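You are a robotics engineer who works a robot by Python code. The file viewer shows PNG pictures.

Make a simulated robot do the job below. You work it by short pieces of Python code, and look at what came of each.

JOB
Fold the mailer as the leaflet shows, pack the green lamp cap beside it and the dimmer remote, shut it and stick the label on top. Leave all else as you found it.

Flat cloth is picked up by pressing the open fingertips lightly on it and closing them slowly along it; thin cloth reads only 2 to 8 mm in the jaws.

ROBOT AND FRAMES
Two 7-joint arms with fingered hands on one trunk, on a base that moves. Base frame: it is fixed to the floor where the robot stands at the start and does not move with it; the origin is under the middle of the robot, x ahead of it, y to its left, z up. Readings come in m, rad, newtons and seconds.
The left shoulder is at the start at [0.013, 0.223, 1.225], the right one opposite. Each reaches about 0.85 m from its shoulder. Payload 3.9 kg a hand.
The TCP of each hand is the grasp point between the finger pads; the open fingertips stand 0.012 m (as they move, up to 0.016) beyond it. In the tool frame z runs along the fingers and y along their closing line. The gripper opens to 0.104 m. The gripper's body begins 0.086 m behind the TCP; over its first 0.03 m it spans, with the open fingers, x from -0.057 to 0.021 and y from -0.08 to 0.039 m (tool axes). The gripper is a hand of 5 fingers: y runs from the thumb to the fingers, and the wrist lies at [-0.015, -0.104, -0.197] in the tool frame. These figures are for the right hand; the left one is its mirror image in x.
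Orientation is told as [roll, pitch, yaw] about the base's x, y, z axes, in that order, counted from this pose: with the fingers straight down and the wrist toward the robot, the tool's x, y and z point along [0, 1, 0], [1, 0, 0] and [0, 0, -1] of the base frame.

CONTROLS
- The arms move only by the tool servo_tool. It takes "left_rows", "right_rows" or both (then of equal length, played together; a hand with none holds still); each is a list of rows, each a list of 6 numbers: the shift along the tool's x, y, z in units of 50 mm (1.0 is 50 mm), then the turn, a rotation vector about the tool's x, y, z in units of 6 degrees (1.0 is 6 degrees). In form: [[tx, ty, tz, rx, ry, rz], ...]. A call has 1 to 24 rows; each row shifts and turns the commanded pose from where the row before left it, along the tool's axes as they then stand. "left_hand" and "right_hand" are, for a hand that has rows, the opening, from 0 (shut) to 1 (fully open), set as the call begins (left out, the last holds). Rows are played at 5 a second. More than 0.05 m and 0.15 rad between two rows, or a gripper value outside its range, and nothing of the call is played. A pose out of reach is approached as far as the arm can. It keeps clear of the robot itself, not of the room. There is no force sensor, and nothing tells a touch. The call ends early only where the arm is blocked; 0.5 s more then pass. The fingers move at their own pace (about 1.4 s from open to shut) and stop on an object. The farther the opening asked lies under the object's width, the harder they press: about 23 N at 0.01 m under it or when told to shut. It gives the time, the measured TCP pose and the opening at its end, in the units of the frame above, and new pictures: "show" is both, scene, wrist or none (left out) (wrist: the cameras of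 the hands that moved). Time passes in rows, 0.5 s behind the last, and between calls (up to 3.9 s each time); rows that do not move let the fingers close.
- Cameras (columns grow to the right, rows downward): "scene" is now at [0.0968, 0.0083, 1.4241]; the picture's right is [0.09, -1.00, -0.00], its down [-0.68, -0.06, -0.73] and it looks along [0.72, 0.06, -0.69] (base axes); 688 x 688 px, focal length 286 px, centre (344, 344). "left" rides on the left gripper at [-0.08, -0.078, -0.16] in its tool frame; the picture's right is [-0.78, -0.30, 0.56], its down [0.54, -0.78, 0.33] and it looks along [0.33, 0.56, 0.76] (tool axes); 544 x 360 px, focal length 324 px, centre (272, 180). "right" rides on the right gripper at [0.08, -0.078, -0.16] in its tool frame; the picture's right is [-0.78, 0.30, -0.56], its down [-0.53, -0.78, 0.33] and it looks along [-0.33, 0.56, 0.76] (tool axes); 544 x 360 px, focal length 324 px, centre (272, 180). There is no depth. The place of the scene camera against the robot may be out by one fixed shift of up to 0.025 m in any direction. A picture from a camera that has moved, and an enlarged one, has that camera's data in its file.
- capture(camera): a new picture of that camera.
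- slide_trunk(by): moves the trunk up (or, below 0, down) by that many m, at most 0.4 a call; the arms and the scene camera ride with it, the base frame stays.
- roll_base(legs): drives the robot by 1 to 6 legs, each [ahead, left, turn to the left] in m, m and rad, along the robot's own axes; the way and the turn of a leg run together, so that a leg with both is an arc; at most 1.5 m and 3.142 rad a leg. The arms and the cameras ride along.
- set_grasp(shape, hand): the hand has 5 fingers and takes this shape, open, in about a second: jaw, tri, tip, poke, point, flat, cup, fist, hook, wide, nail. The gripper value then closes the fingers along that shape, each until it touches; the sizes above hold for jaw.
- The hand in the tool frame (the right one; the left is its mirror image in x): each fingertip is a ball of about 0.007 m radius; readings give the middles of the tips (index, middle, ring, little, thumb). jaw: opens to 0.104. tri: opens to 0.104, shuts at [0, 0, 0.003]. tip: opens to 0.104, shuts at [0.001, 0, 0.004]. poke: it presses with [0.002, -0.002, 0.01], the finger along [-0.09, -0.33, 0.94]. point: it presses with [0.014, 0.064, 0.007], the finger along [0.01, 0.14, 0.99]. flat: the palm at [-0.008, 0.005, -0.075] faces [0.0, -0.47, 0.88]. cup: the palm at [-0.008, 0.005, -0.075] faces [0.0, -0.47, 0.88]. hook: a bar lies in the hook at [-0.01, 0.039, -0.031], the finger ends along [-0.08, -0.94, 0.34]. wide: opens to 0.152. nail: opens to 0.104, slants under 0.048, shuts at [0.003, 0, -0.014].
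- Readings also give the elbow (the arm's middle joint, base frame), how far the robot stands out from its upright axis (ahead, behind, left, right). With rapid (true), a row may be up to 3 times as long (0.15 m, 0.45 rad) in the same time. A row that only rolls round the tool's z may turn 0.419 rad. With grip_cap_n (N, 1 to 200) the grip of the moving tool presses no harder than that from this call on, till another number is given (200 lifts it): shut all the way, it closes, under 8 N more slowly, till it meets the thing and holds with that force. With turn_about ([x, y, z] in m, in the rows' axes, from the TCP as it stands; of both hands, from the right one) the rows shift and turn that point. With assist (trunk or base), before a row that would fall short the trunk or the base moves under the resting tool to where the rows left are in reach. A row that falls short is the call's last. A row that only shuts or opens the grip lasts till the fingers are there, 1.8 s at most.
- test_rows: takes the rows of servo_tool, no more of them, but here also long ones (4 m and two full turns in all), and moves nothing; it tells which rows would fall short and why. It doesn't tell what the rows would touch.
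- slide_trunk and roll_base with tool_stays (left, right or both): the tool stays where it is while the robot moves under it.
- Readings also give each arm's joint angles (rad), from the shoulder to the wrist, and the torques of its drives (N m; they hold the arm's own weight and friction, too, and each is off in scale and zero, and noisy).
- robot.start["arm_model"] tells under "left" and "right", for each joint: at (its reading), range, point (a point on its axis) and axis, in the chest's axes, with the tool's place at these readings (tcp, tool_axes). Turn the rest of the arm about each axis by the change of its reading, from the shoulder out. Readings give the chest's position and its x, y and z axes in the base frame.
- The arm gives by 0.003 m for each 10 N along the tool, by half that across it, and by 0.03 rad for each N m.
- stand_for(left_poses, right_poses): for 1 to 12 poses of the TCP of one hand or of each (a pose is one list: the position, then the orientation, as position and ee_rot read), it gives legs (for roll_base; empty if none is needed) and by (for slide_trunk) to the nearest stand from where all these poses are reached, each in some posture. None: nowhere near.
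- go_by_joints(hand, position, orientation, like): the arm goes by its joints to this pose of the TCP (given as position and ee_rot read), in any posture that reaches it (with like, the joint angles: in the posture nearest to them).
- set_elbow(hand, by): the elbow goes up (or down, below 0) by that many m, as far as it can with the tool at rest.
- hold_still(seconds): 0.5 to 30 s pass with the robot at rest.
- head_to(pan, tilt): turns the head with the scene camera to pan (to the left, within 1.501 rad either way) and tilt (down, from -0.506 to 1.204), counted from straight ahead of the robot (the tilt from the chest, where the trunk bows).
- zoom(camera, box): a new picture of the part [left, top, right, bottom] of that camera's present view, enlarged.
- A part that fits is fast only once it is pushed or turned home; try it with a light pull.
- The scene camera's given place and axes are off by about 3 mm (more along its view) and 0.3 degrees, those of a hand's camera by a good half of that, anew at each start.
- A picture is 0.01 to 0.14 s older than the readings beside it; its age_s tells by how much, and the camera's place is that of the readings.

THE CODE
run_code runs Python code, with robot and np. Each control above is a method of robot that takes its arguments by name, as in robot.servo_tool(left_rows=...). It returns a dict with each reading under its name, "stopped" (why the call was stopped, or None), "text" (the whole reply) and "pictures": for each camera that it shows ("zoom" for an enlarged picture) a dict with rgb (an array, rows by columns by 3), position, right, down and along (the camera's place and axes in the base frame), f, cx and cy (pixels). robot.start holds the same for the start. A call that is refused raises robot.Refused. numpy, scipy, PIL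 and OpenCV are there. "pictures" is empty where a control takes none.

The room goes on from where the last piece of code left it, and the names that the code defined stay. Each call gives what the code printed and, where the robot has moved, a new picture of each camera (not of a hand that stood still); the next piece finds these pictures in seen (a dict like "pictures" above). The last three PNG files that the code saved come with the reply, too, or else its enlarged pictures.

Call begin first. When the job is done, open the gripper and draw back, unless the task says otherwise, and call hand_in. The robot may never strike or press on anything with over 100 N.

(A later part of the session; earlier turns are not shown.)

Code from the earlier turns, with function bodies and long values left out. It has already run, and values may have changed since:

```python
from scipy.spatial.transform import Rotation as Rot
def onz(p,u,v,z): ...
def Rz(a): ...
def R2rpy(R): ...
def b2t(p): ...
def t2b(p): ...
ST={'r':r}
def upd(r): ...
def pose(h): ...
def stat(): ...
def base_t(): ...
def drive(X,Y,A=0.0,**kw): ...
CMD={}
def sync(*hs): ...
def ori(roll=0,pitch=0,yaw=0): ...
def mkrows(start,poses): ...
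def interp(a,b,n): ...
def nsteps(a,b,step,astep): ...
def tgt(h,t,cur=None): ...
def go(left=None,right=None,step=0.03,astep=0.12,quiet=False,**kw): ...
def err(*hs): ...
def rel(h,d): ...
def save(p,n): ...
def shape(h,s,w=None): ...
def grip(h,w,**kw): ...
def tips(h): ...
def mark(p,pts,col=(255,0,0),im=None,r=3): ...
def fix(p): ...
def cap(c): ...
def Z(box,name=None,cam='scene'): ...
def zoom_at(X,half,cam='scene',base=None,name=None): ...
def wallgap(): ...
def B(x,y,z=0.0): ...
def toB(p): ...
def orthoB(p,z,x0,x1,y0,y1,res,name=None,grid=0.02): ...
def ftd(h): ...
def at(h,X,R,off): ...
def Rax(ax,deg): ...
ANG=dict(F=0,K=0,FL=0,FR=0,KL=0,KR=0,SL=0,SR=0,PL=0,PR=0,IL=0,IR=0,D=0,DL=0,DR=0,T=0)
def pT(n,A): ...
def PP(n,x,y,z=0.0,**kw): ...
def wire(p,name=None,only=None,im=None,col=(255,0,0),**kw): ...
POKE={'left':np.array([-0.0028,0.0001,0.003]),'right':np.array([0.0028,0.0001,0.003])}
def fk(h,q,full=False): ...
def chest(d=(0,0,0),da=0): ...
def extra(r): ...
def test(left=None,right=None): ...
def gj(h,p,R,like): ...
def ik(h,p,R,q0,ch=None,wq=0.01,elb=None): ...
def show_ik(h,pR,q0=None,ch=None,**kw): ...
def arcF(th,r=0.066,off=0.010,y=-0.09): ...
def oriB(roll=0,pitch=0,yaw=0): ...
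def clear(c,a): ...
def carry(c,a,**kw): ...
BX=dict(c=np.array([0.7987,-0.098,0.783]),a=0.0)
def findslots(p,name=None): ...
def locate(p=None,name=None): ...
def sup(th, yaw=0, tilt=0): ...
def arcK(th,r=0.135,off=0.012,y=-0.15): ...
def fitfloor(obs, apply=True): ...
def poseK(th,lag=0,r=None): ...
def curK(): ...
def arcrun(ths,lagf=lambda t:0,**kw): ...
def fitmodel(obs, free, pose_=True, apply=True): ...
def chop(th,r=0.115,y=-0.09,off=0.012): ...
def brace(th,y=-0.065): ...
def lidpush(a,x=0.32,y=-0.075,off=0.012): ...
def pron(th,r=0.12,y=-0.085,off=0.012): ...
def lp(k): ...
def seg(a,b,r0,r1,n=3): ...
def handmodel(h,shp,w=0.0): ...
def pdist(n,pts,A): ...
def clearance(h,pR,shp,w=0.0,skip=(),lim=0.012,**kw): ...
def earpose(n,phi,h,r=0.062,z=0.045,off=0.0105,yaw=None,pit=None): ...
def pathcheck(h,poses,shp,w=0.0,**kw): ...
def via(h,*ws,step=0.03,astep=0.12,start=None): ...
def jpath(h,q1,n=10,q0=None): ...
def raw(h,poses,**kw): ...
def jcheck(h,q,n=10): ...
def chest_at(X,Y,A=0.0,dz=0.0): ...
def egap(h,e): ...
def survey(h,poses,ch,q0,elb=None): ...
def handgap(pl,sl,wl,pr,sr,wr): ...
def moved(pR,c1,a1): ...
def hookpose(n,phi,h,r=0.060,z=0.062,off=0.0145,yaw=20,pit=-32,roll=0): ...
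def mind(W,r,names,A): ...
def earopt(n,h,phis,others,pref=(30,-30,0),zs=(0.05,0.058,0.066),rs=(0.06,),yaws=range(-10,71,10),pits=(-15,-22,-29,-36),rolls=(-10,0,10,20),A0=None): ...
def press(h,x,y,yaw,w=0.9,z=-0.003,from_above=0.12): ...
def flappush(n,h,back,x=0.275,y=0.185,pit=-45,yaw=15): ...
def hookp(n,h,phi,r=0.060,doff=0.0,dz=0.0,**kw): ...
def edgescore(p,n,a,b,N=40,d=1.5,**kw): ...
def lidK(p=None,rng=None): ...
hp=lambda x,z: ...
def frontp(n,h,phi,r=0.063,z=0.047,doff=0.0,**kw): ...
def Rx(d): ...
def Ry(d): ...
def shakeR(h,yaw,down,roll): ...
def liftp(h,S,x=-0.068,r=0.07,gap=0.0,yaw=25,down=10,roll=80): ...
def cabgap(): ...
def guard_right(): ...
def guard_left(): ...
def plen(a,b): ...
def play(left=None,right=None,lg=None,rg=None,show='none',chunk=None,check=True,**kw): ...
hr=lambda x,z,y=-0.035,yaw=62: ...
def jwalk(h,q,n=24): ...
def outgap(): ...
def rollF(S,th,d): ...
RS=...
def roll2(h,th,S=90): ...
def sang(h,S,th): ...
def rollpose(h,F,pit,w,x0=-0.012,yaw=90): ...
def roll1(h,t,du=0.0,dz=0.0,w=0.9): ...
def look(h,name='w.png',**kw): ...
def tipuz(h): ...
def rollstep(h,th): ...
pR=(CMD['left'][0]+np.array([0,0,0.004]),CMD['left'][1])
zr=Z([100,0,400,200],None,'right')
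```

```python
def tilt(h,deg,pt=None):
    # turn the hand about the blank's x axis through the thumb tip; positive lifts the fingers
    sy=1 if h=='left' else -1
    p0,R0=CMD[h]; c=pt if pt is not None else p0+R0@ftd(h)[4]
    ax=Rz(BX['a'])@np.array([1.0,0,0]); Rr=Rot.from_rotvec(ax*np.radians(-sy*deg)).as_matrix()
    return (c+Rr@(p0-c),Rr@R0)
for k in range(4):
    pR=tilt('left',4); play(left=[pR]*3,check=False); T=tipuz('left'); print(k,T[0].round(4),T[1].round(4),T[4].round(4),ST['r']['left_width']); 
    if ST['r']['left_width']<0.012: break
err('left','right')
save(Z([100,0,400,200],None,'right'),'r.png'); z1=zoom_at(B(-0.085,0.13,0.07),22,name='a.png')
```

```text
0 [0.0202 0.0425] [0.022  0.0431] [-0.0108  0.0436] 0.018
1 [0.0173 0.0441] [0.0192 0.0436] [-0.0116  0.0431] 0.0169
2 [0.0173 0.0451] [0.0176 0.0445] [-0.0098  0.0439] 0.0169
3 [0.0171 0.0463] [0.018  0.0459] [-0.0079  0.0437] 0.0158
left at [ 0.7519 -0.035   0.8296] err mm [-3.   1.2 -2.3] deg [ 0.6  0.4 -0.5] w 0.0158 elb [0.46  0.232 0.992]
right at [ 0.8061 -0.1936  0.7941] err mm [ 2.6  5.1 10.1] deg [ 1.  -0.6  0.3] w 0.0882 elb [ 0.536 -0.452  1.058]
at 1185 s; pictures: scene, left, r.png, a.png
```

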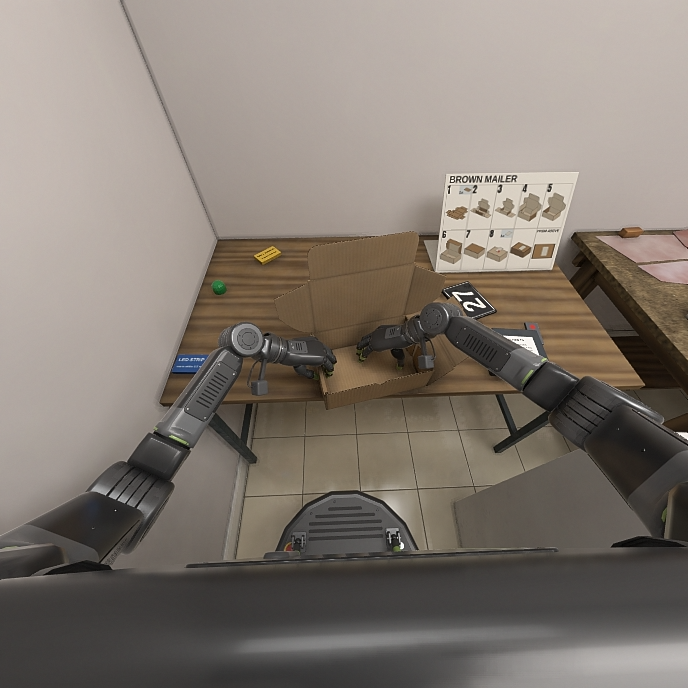

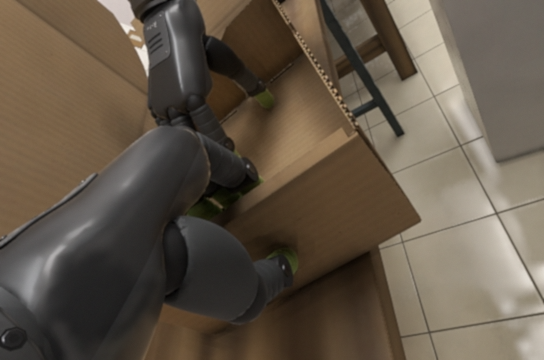

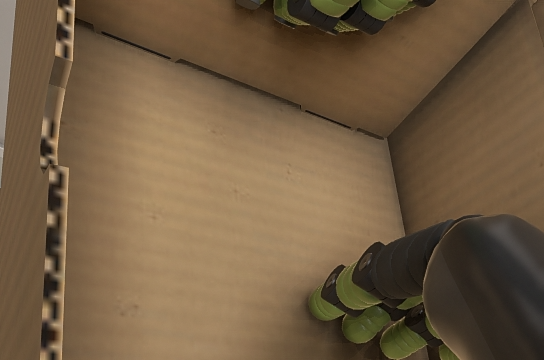

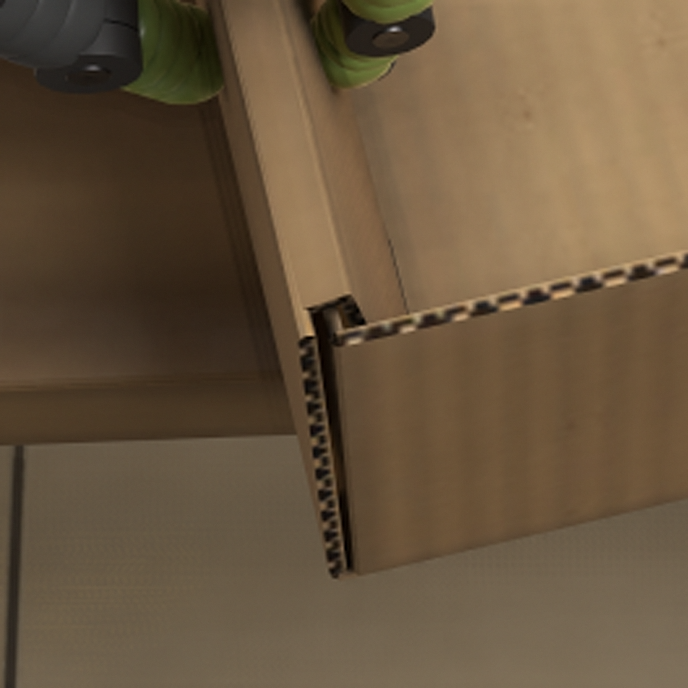

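```python
def tabpos(h_cam,uvs,box=(100,0,400,200)):
    zr=Z(list(box),None,h_cam)
    for uv in uvs: print(uv,toB(b2t(onz(zr,*uv,0.783))).round(4))
tabpos('right',((100,33),(173,62),(304,110),(352,129),(386,138)))
z3=Z([130,0,260,86],'c.png','right'); z3=Z([230,30,360,116],'d.png','right')
print(ftd('left').round(4)); print(clearance('left',pose('left'),'jaw',0.12,SL=90,PL=70,IL=104))
```

```text
(100, 33) [-0.0582  0.1157  0.    ]
(173, 62) [-0.0299  0.1154  0.    ]
(304, 110) [0.0333 0.1172 0.    ]
(352, 129) [0.0615 0.1171 0.    ]
(386, 138) [0.0843 0.12   0.    ]
[[-0.0056  0.0157  0.0039]
 [ 0.0103  0.0163  0.0044]
 [ 0.0271  0.0153 -0.001 ]
 [ 0.0431  0.0152 -0.0115]
 [-0.0005 -0.0093  0.0008]]
{'FL': (4, (-6, 13, 4)), 'KL': (-7, (42, 13, -13)), 'SL': (2, (0, -14, 3)), 'PL': (5, (44, 27, -37)), 'IL': (-7, (42, 13, -13))}
at 1185 s; pictures: c.png, d.png
```

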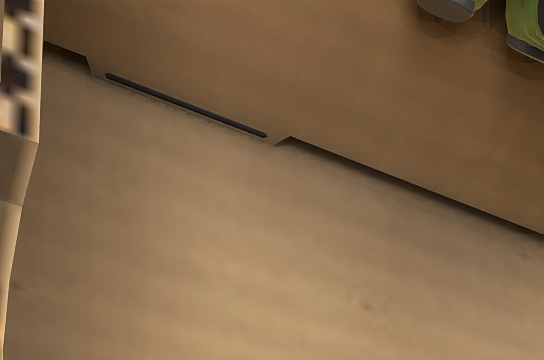

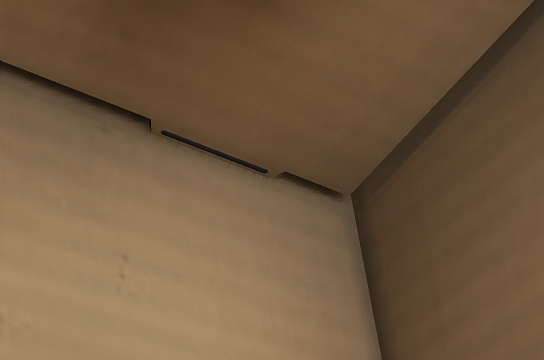

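```python
for k in range(2):
    pR=tilt('left',4); play(left=[pR]*4,check=False); T=tipuz('left'); print(k,T[0].round(4),T[1].round(4),T[3].round(4),T[4].round(4),ST['r']['left_width']); 
err('left','right')
save(Z([100,0,400,200],None,'right'),'r.png'); z1=zoom_at(B(-0.085,0.13,0.07),22,name='a.png')
```

```text
0 [0.0122 0.0484] [0.0128 0.0475] [0.0099 0.0626] [-0.0099  0.0442] 0.0144
1 [0.0101 0.0507] [0.01   0.0515] [0.0093 0.0659] [-0.009   0.0448] 0.0103
left at [ 0.7536 -0.0323  0.833 ] err mm [-1.2  3.5 -0.1] deg [ 0.5  0.5 -0.6] w 0.0103 elb [0.449 0.229 0.982]
right at [ 0.8062 -0.1942  0.7942] err mm [ 2.7  4.5 10.2] deg [ 1.4 -1.   0.4] w 0.0891 elb [ 0.535 -0.45   1.059]
at 1188 s; pictures: scene, left, r.png, a.png
```

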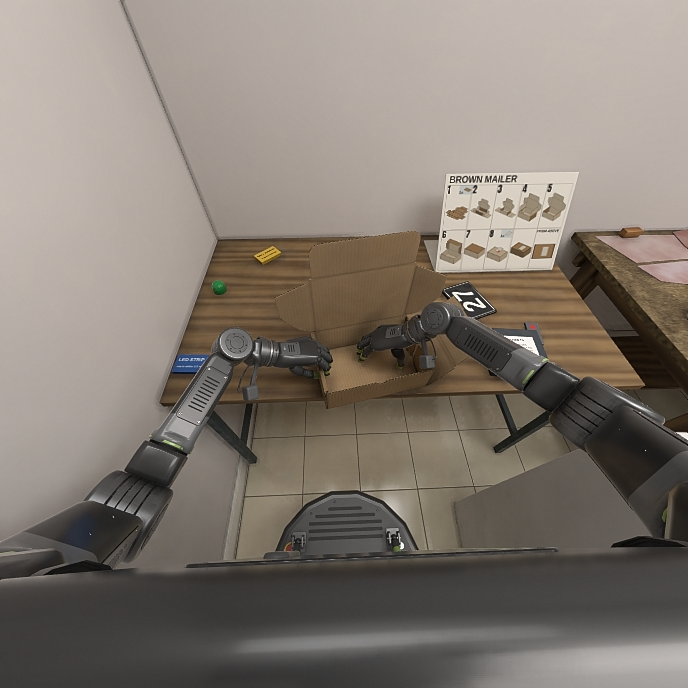

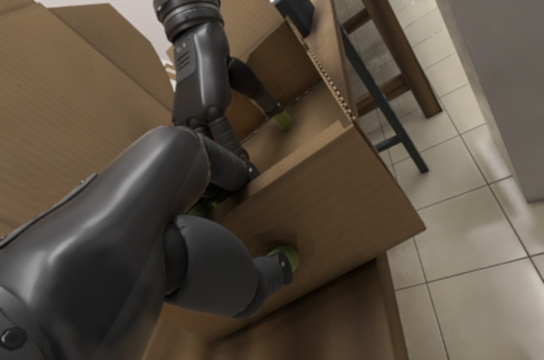

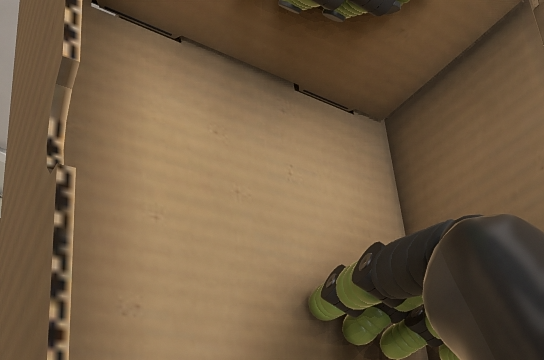

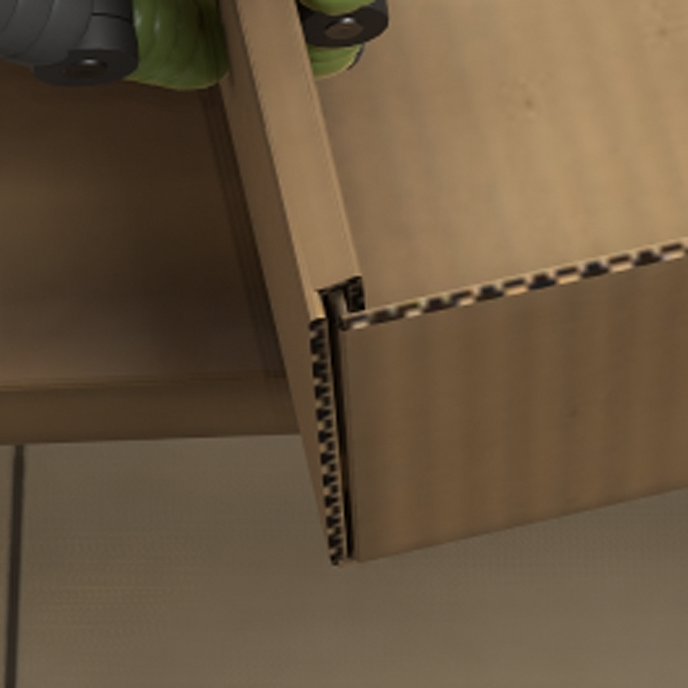

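```python
save(Z([130,0,330,100],None,'right'),'r0.png')
for k in range(5):
    pR=tilt('left',-4); pR=(pR[0]+np.array([0,0,-0.0008]),pR[1]); play(left=[pR]*3,check=False); T=tipuz('left'); print(k,T[0].round(4),T[1].round(4),T[4].round(4),ST['r']['left_width']); 
err('left','right')
save(Z([130,0,330,100],None,'right'),'r.png'); z1=zoom_at(B(-0.085,0.13,0.07),22,name='a.png')
```

```text
0 [0.0113 0.0492] [0.0113 0.0501] [-0.0081  0.0446] 0.01
1 [0.0115 0.0488] [0.0115 0.0497] [-0.0082  0.0454] 0.0093
2 [0.0102 0.0477] [0.0113 0.0486] [-0.0087  0.0458] 0.0092
3 [0.0108 0.0452] [0.0119 0.0461] [-0.0082  0.0445] 0.009
4 [0.0109 0.0434] [0.0115 0.0432] [-0.0081  0.044 ] 0.0072
left at [ 0.7533 -0.0347  0.8294] err mm [-1.8  2.4  3.3] deg [ 0.  -0.1 -0.1] w 0.0072 elb [0.483 0.228 0.999]
right at [ 0.8084 -0.1947  0.7937] err mm [4.9 4.  9.7] deg [ 0.8 -0.7  0.3] w 0.0883 elb [ 0.535 -0.451  1.062]
at 1193 s; pictures: scene, left, r0.png, r.png, a.png
```

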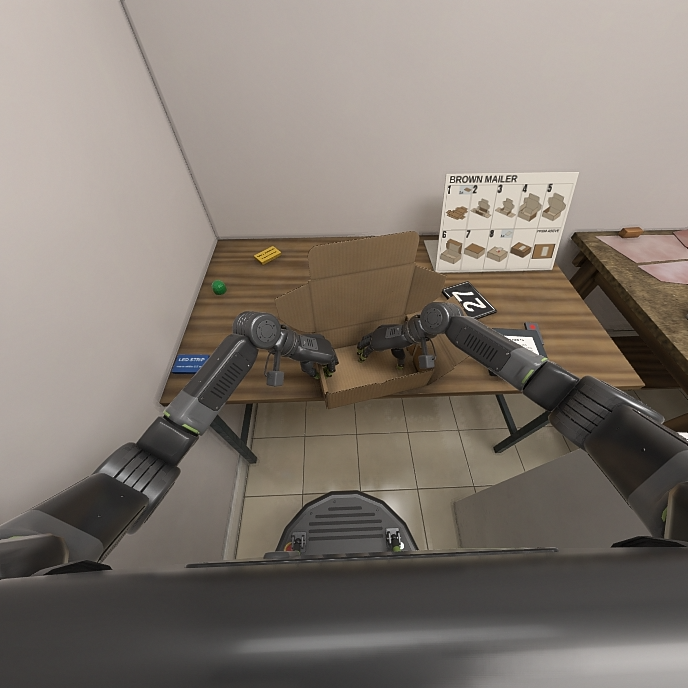

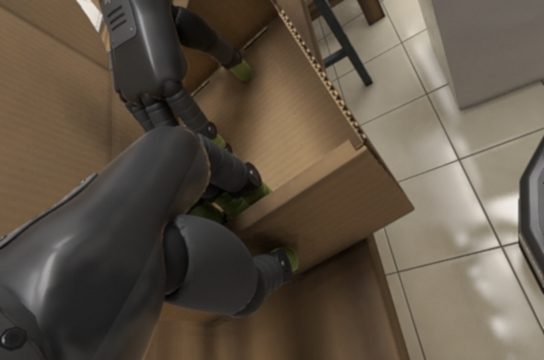

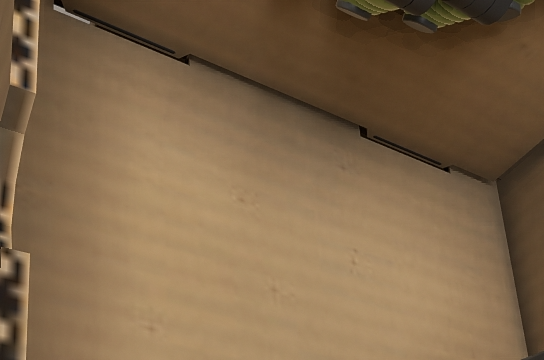

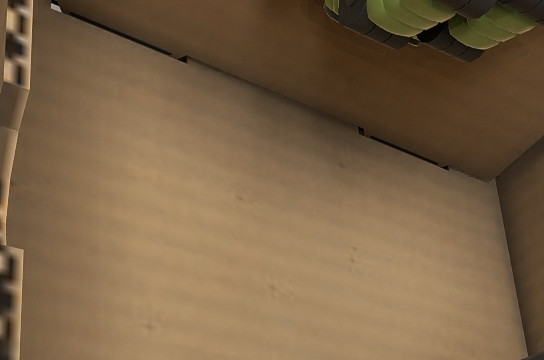

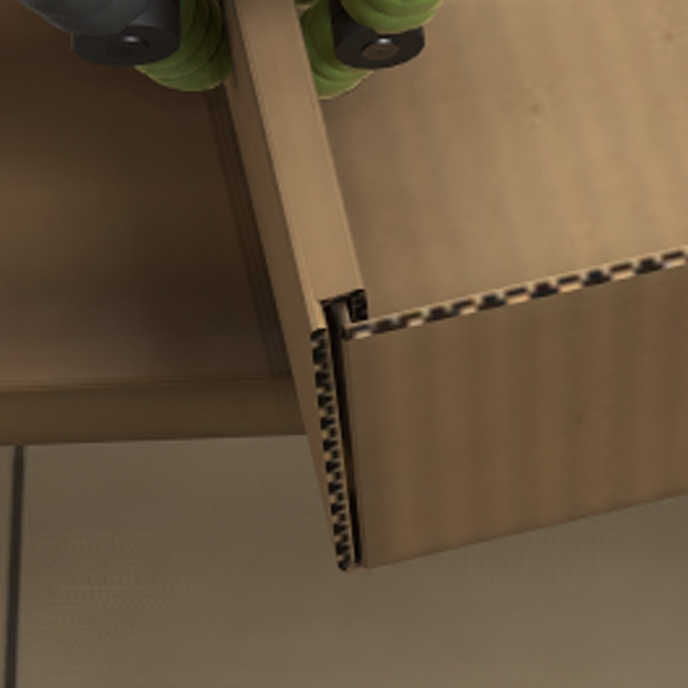

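```python
pR=(CMD['left'][0]+np.array([0,0,0.003]),CMD['left'][1])
play(left=[pR]*2,check=False)
play(left=[pR]*5,lg=0.45,check=False)
go(left=rel('left',(0,0,0.075)),step=0.015)
save(Z([100,0,400,200],None,'right'),'r.png'); z1=zoom_at(B(-0.02,0.12,0.05),45,name='a.png')
```

```text
left at [ 0.7547 -0.036   0.9066] err mm [-0.4  1.1  2.5] deg [ 0.  -0.1  0.1] w 0.0475 elb [0.5   0.233 1.013]
at 1199 s; pictures: scene, left, r.png, a.png
```

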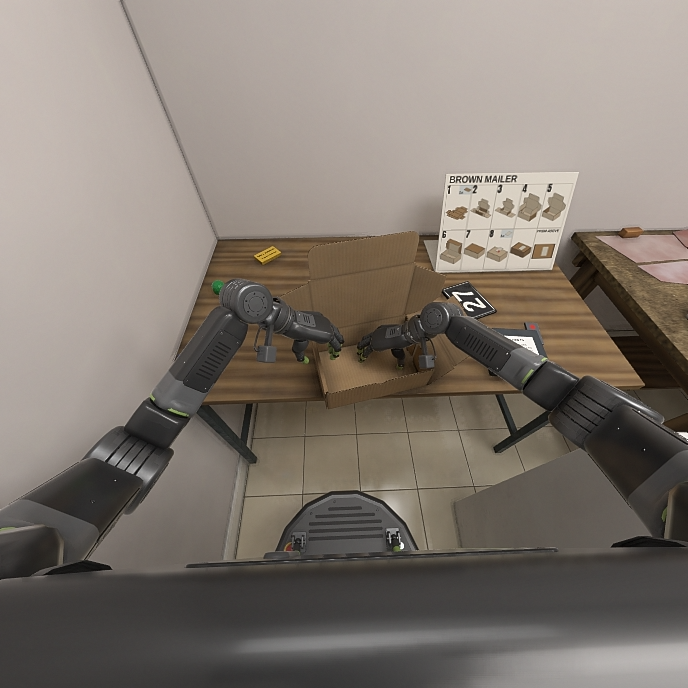

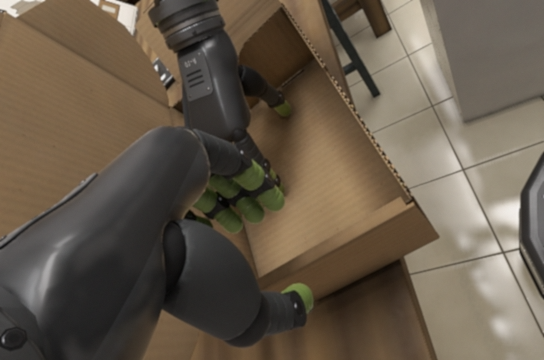

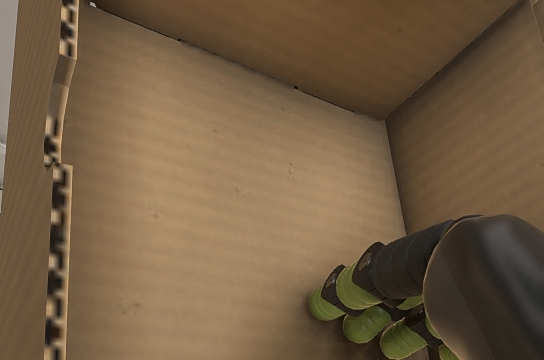

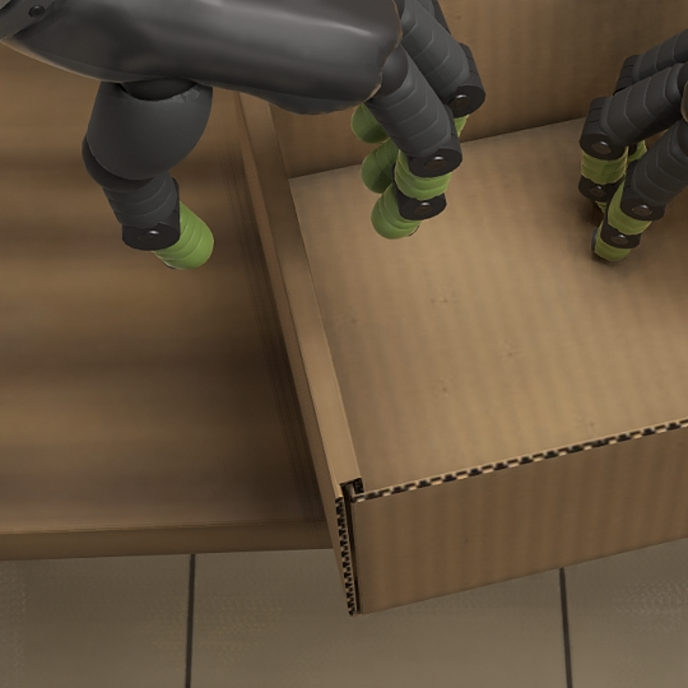

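```python
ANG.update(SL=90,PL=90,IL=90,KL=90,FL=90,K=88.5,F=89)
go(right=rel('right',(0,0,0.022)),quiet=True); grip('right',0.3); go(right=rel('right',(-0.02,0,0.14)),quiet=True)
go(right=(np.array([0.76,-0.33,1.03]),ori(0,-20,50)))
gl=(B(0.0,0.134,0.058),oriB(0,0,-90))
P=via('left',(gl[0]+np.array([0,0,0.06]),gl[1]),gl); print(pathcheck('left',P,'jaw',0.45)); play(left=P)
play(left=[CMD['left']]*10,lg=0.0); print(ST['r']['left_width'])
c1=np.array([0.805,-0.05,0.783]); a1=-0.03
go(left=moved(CMD['left'],c1,a1),step=0.01,astep=0.03)
BX.update(c=c1.copy(),a=a1)
play(left=[CMD['left']]*3,lg=0.45)
go(left=rel('left',(0,0,0.07)),step=0.02,quiet=True); go(left=(rel('left',(-0.03,0.02,0.07)),ori(0,-5,-60)))
p=zoom_at(B(0,0,0.08),115); wire(p,'w.png'); save(p,'z.png')
```

```text
right at [ 0.7608 -0.3295  1.0327] err mm [0.8 0.5 2.7] deg [ 0.1 -0.1  0.1] w 0.0296 elb [ 0.404 -0.617  1.181]
{}
0.0071
left elbow gap 0.073 -> 0.135
left at [0.8078 0.086  0.8438] err mm [-1.3  2.1  2.8] deg [-0.2  0.  -0.2] w 0.0064 elb [0.525 0.223 1.021]
left at [0.7776 0.1067 0.9835] err mm [-1.5  2.8  2.5] deg [ 0.1  0.  -0.2] w 0.0465 elb [0.479 0.244 1.003]
at 1226 s; pictures: scene, right, left, w.png, z.png
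```

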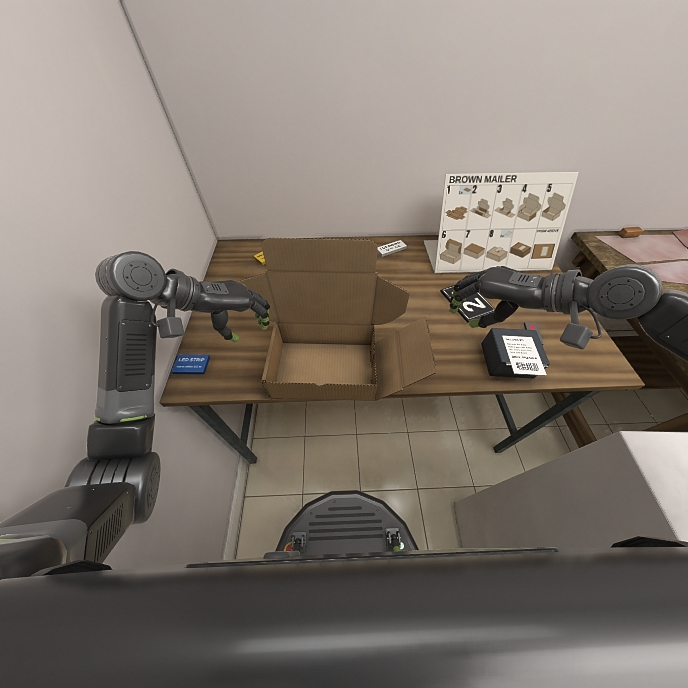

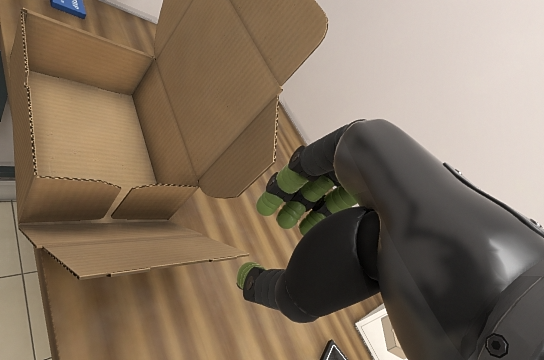

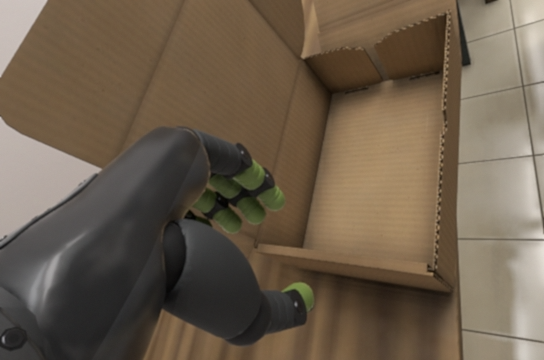

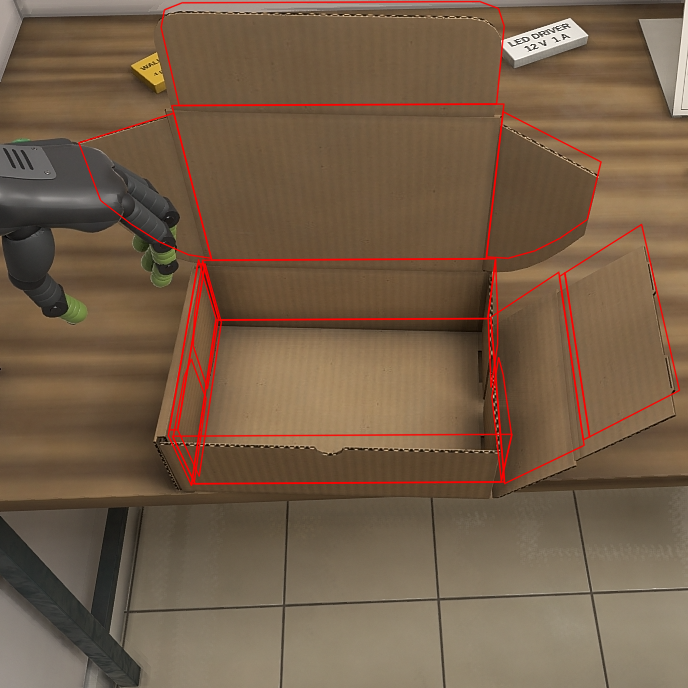

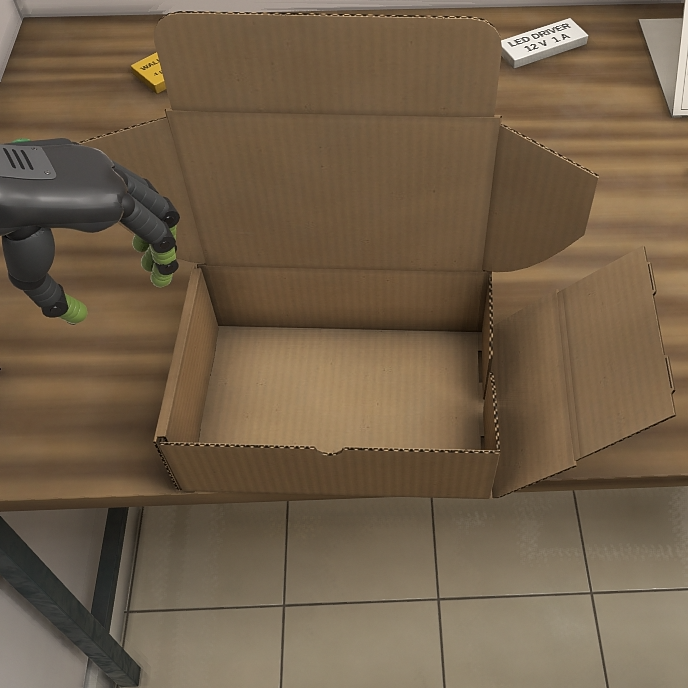

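```python
pr=cap('right')
fitmodel([(p,163,443,'F',-0.176,0.132),(p,498,451,'F',-0.176,-0.132),(p,492,372,'FR',-0.158,-0.2145),(p,491,273,'K',0.1755,-0.132),(p,484,398,'KR',0.091,-0.2145),(p,576,465,'SR',-0.089,-0.2245),(p,644,247,'IR',0.082,-0.317),(p,675,415,'IR',-0.082,-0.317),(p,598,178,'DR',0.311,-0.2025),(p,167,111,'D',0.345,0.1235),(p,501,117,'D',0.345,-0.1235),(p,480,367,'floor',0.0463,-0.128),(p,218,325,'floor',0.086,0.1265),(p,494,497,'floor',-0.089,-0.135)],['F','FR','K','KR','D','DR','SR'])
press('left',-0.003,0.038,-62)
survey('right',[flappush('DR','right',0.0)],chest(),ST['r']['right_joint angles'])
shape('right','poke')
f0=flappush('DR','right',-0.03,yaw=25)
P=via('right',(f0[0]+np.array([-0.04,-0.03,0.03]),f0[1]),f0); print(pathcheck('right',P,'poke',lim=0.02),test(right=P))
```

```text
c [ 0.7957 -0.0424  0.783 ] a -0.0647 {'F': np.float64(88.8), 'FR': np.float64(91.3), 'K': np.float64(88.7), 'KR': np.float64(92.1), 'D': np.float64(-1.1), 'DR': np.float64(19.1), 'SR': np.float64(48.6)} res [3.7 1.3 0.4 1.8 2.2 0.2 2.2 0.7 0.4 1.2 0.8 1.7 1.5 1.6]
path {}
clr {'floor': (3, (-6, 54, 4)), 'table': 6}
left at [ 0.7942 -0.0015  0.7941] err mm [-0.2  1.  10.1] deg [-0.6 -0.6 -0.1] w 0.0936 elb [0.475 0.196 0.986]
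[ 0.   -0.06 -0.04  1.93  0.29 -0.54 -0.34] 0.0 0.0 elb [ 0.353 -0.291  0.95 ] gap 0.194 wr [ 0.642 -0.285  1.039]
{} {}
at 1237 s; pictures: scene, right, left
```

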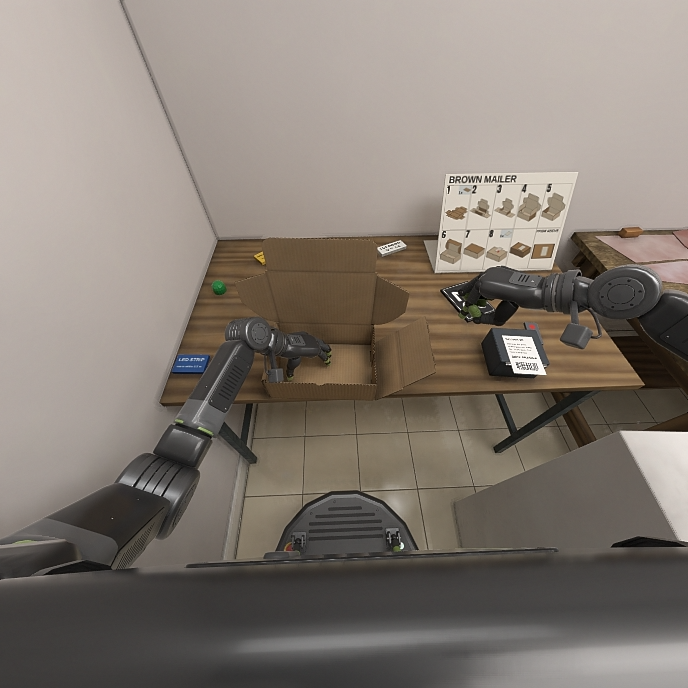

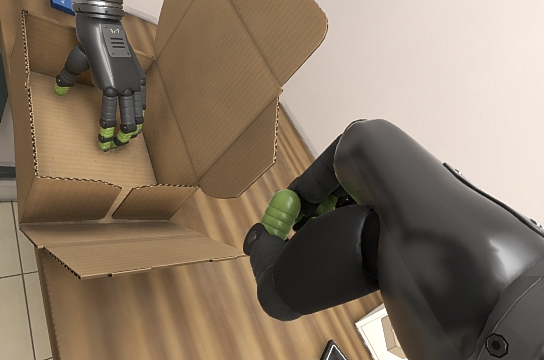

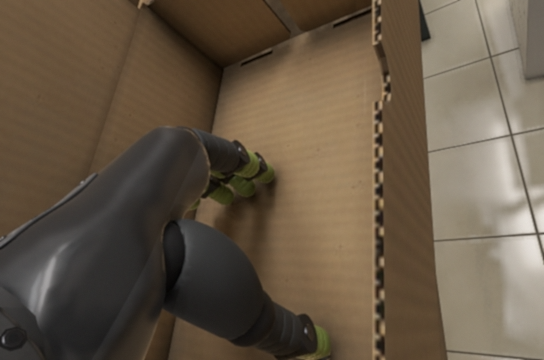

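```python
upd(robot.hold_still(seconds=0.8)); print(ftd('right').round(4))
fp=lambda b: flappush('DR','right',b,x=0.262,y=0.186,yaw=25,pit=-40)
f0=fp(-0.025)
P=via('right',(f0[0]+np.array([-0.04,-0.03,0.04]),f0[1]),f0); print(pathcheck('right',P,'poke',lim=0.02),clearance('right',fp(0.05),'poke',D=-10,DR=-10))
if abs(ftd('right')[0]-POKE['right']).max()<0.006:
    play(right=P); go(right=fp(0.05),step=0.008)
    p1=zoom_at(B(0.06,-0.05,0.15),100); wire(p1,'w1.png',DR=-5,D=-15)
    go(right=f0,step=0.02)
    p=zoom_at(B(0.06,-0.05,0.15),100); wire(p,'w.png',DR=0,D=-3)
```

```text
[[ 0.0025  0.0001  0.0023]
 [-0.0088 -0.0037 -0.0474]
 [-0.0249 -0.0073 -0.0543]
 [-0.0376 -0.0074 -0.0624]
 [ 0.0059 -0.003  -0.0413]]
{'DR': 15} {'DR': (-5, (3, 0, 3))}
right at [ 0.8986 -0.2318  0.9619] err mm [0.2 1.2 1.1] deg [ 0.1 -0.   0.1] w 0.0002 elb [ 0.447 -0.463  1.01 ]
right at [ 0.8234 -0.2289  0.9619] err mm [-0.2 -0.8  1.1] deg [ 0.1 -0.  -0.1] w 0.0002 elb [ 0.379 -0.472  0.993]
at 1245 s; pictures: scene, right, w1.png, w.png
```

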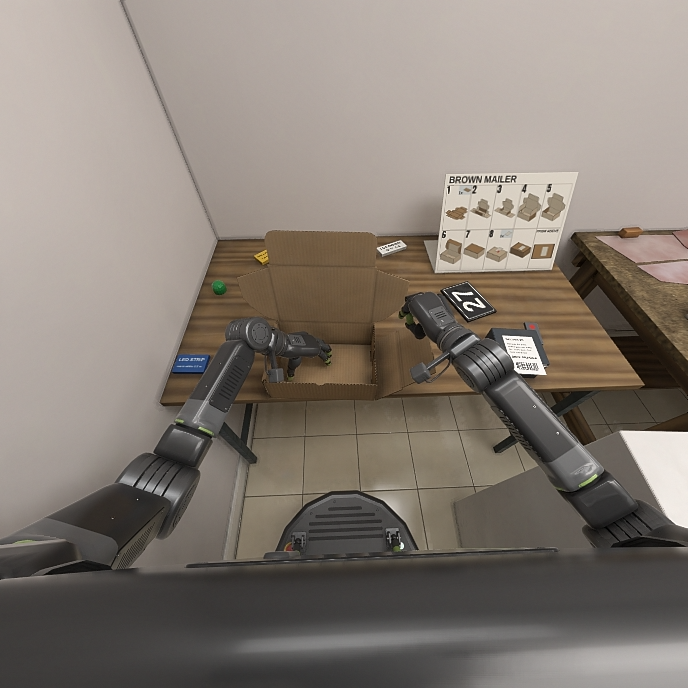

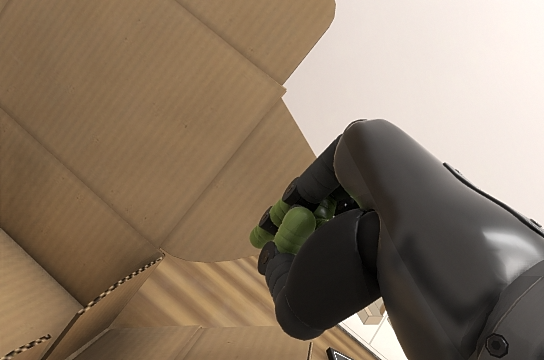

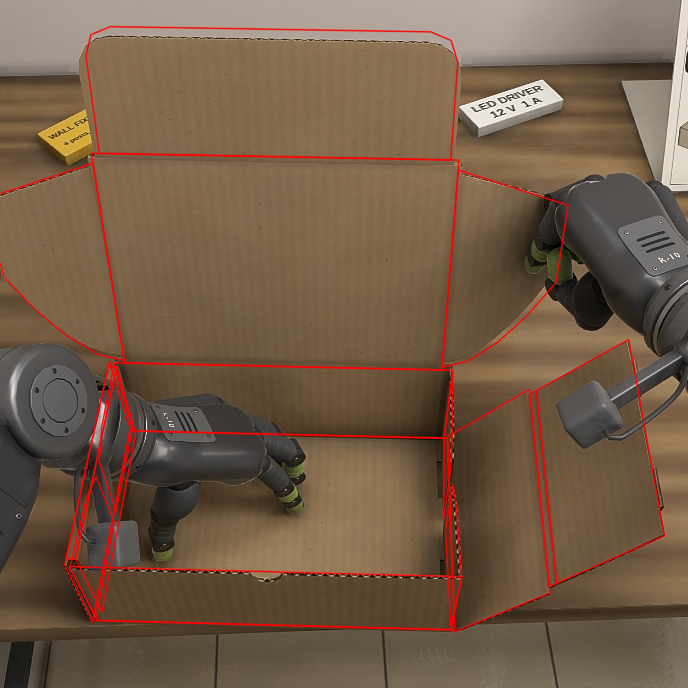

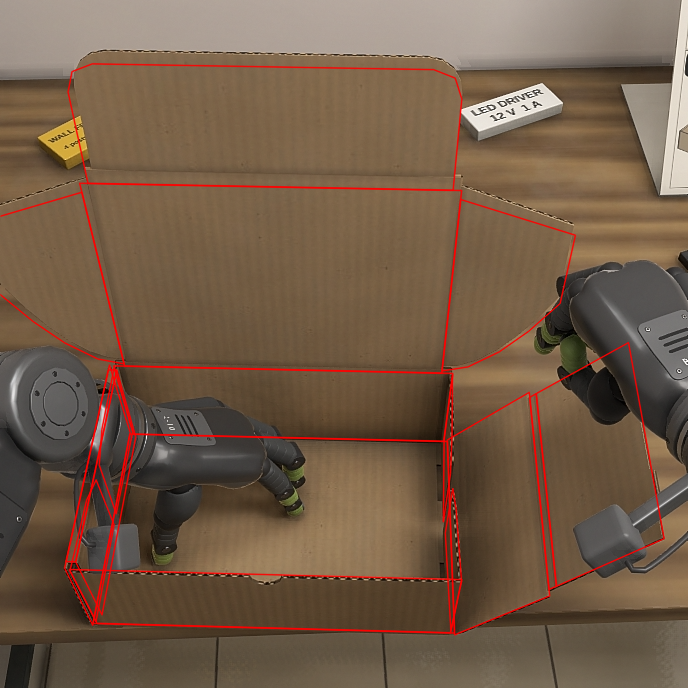

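```python
ANG.update(DR=0,D=-6,SR=47.5,K=88)
RS['S'][0]=47.5; RS['S'][1]=68; RS['yaw']=[70,78,88,90,90]
go(right=(rel('right',(-0.05,-0.09,0.05)),ori(0,-25,55)))
shape('right','jaw'); upd(robot.hold_still(seconds=0.8)); grip('right',0.9)
s1=roll1('right',0,du=-0.022,dz=0.06)[0]; s0=roll1('right',0,du=-0.022)[0]
P=via('right',s1,s0,step=0.02,astep=0.08); print(pathcheck('right',P,'jaw',0.9,lim=0.02))
ps=[s1,s0]+[roll1('right',t)[0] for t in (1,2,4)]+[roll2('right',th)[0] for th in (130,180)]
survey('right',ps,chest(),ST['r']['right_joint angles']); print(test(right=via('right',*ps)))
for t in (0,2,4):
    pR,a=roll1('right',t); print(t,clearance('right',pR,'jaw',0.9,**sang('right',a['S'],a['th'])),handgap(CMD['left'],'jaw',0.9,pR,'jaw',0.9))
print(ftd('right').round(4))
```

```text
right at [ 0.7751 -0.3168  1.011 ] err mm [1.5 1.3 0.2] deg [-0.2  0.1 -0.2] w 0.0002 elb [ 0.424 -0.617  1.206]
{'IR': 8}
[ 0.66  1.22 -1.03  1.64  2.36 -0.74 -1.44] 0.0 0.0 elb [ 0.417 -0.615  1.184] gap 0.164 wr [ 0.69  -0.527  1.087]
[ 0.57  1.12 -1.02  1.5   2.39 -0.74 -1.59] 0.0 0.0 elb [ 0.424 -0.601  1.152] gap 0.132 wr [ 0.69  -0.527  1.027]
[ 0.67  0.99 -1.05  1.54  2.35 -0.78 -1.53] 0.0 0.0 elb [ 0.458 -0.578  1.133] gap 0.113 wr [ 0.722 -0.461  1.041]
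[ 0.74  0.77 -1.08  1.38  2.34 -0.91 -1.6 ] 0.0 0.0 elb [ 0.506 -0.528  1.102] gap 0.085 wr [ 0.767 -0.397  1.023]
[ 0.67  0.53 -1.04  1.05  2.41 -1.03 -1.86] 0.0 0.0 elb [ 0.519 -0.463  1.056] gap 0.07 wr [ 0.778 -0.361  0.935]
[ 0.8   0.58 -1.24  1.21  2.15 -0.83 -1.53] 0.0 0.0 elb [ 0.54  -0.476  1.085] gap 0.086 wr [ 0.78  -0.327  0.978]
[ 1.01  0.55 -1.49  1.33  1.65 -0.83 -0.94] 0.0 0.0 elb [ 0.578 -0.467  1.127] gap 0.133 wr [ 0.784 -0.27   1.026]
{}
0 {'IR': (-8, (7, 55, -9))} 0.236
2 {'IR': (-2, (6, 54, 4))} 0.129
4 {'SR': (9, (0, -55, 3)), 'IR': (-3, (6, 54, 4))} 0.061
[[ 0.0058  0.0543  0.0033]
 [-0.0102  0.0541  0.0042]
 [-0.0273  0.0553  0.0003]
 [-0.0418  0.0505 -0.0163]
 [ 0.0005 -0.0506  0.0039]]
at 1250 s; pictures: scene, right
```

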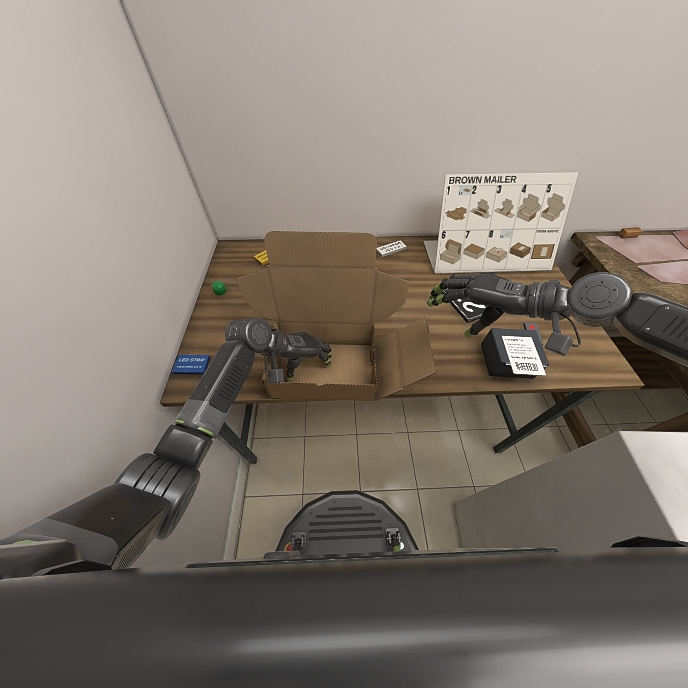

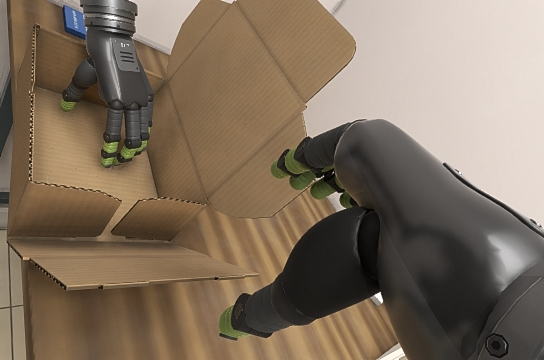

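```python
play(right=P); err('right')
play(right=via('right',roll1('right',0)[0],step=0.008)+[roll1('right',t)[0] for t in np.linspace(0,1,9)[1:]]); look('right','w0.png',**sang('right',68,12))
play(right=[roll1('right',t)[0] for t in np.linspace(1,2,10)[1:]]); err('left','right')
p=look('right',**sang('right',88,30))
```

```text
right at [ 0.7453 -0.3641  0.882 ] err mm [ 0.1  0.7 -1.2] deg [ 0.1 -0.1 -0.1] w 0.0949 elb [ 0.424 -0.601  1.151]
tips u,z [[-0.0525, 0.1552], [-0.0556, 0.1544], [-0.0599, 0.1584], [-0.0747, 0.1708], [-0.1484, 0.1038]]
left at [ 0.7935 -0.0027  0.7941] err mm [-0.8 -0.2 10.1] deg [-0.5 -0.8 -0.1] w 0.0933 elb [0.472 0.199 0.986]
right at [ 0.7725 -0.2016  0.9163] err mm [ 0.7 -0.4  1.8] deg [-0.3 -0.3 -0.3] w 0.0937 elb [ 0.507 -0.529  1.102]
tips u,z [[0.0229, 0.1593], [0.022, 0.1591], [0.0202, 0.1631], [0.0072, 0.1748], [-0.07, 0.1007]]
at 1257 s; pictures: scene, right, w0.png, w.png
```

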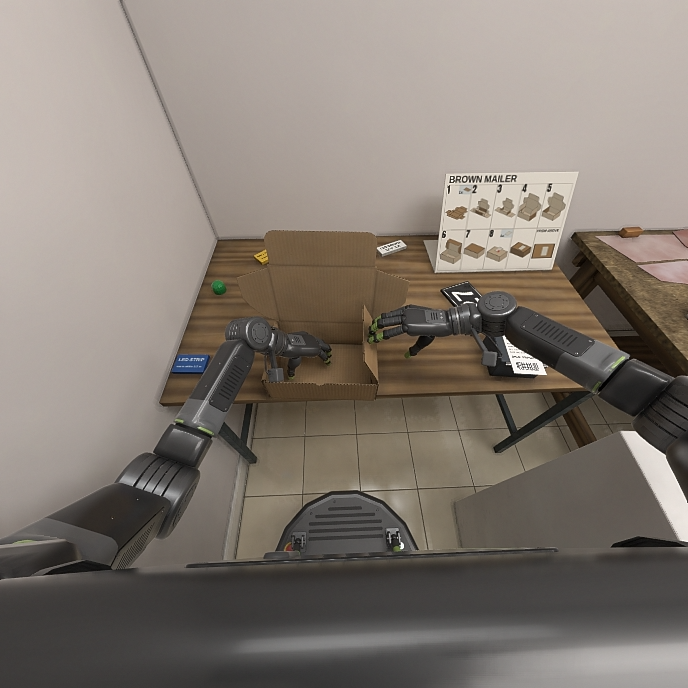

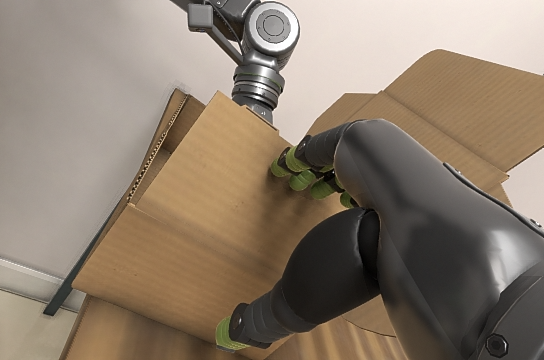

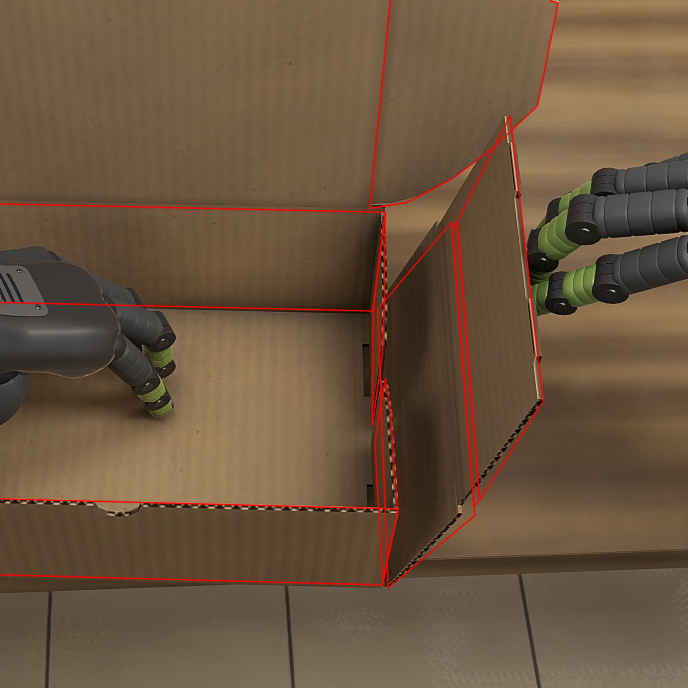

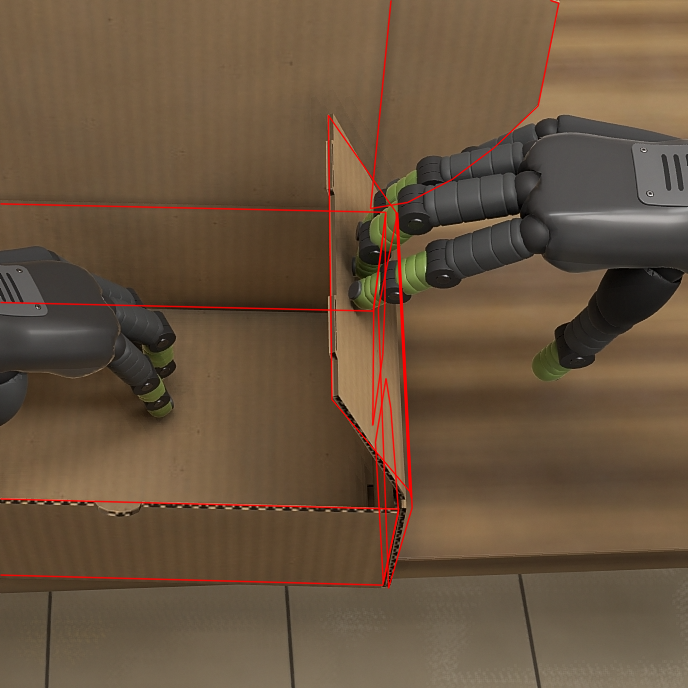

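```python
play(right=[roll1('right',t)[0] for t in np.linspace(2,4,16)[1:]]); err('left','right')
p=look('right','w0.png',**sang('right',90,95))
for th in (99,106,113,120,127,135): rollstep('right',th)
err('left','right')
p=look('right',**sang('right',90,135))
```

```text
left at [ 0.794  -0.001   0.7936] err mm [-0.4  1.4  9.6] deg [-0.5 -0.7 -0.1] w 0.0915 elb [0.473 0.193 0.986]
right at [ 0.7773 -0.1543  0.8473] err mm [ 0.9  1.1 -0.6] deg [ 0.2 -0.1  0. ] w 0.0936 elb [ 0.52  -0.46   1.056]
tips u,z [[0.067, 0.0956], [0.0663, 0.0971], [0.0652, 0.0991], [0.0516, 0.1093], [-0.0186, 0.0269]]
99 w 0.76 real 0.0868 idx [0.0713 0.0954] mid [0.0707 0.0948] thumb [-0.0056  0.0346] plan [0.0651 0.0913]
106 w 0.71 real 0.0763 idx [0.0674 0.0864] mid [0.0675 0.0868] thumb [-0.0059  0.0353] plan [0.0641 0.0839]
113 w 0.65 real 0.0701 idx [0.0662 0.0786] mid [0.0664 0.079 ] thumb [-0.0056  0.0362] plan [0.0622 0.0767]
120 w 0.60 real 0.0654 idx [0.0625 0.0706] mid [0.0638 0.0712] thumb [-0.007   0.0348] plan [0.0595 0.0699]
127 w 0.54 real 0.0565 idx [0.0597 0.064 ] mid [0.0599 0.0646] thumb [-0.0047  0.0363] plan [0.0561 0.0636]
135 w 0.47 real 0.0508 idx [0.055  0.0589] mid [0.0553 0.0586] thumb [-0.0065  0.0373] plan [0.0514 0.0571]
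left at [ 0.7932 -0.0008  0.7939] err mm [-1.2  1.6  9.9] deg [-0.5 -0.6 -0.1] w 0.0931 elb [0.473 0.195 0.986]
right at [ 0.7779 -0.1556  0.8331] err mm [ 1.5  0.5 -0. ] deg [ 0.2 -0.3  0. ] w 0.0508 elb [ 0.547 -0.477  1.091]
tips u,z [[0.055, 0.0589], [0.0553, 0.0586], [0.0562, 0.0636], [0.0461, 0.0719], [-0.0065, 0.0373]]
at 1266 s; pictures: scene, right, w0.png, w.png
```

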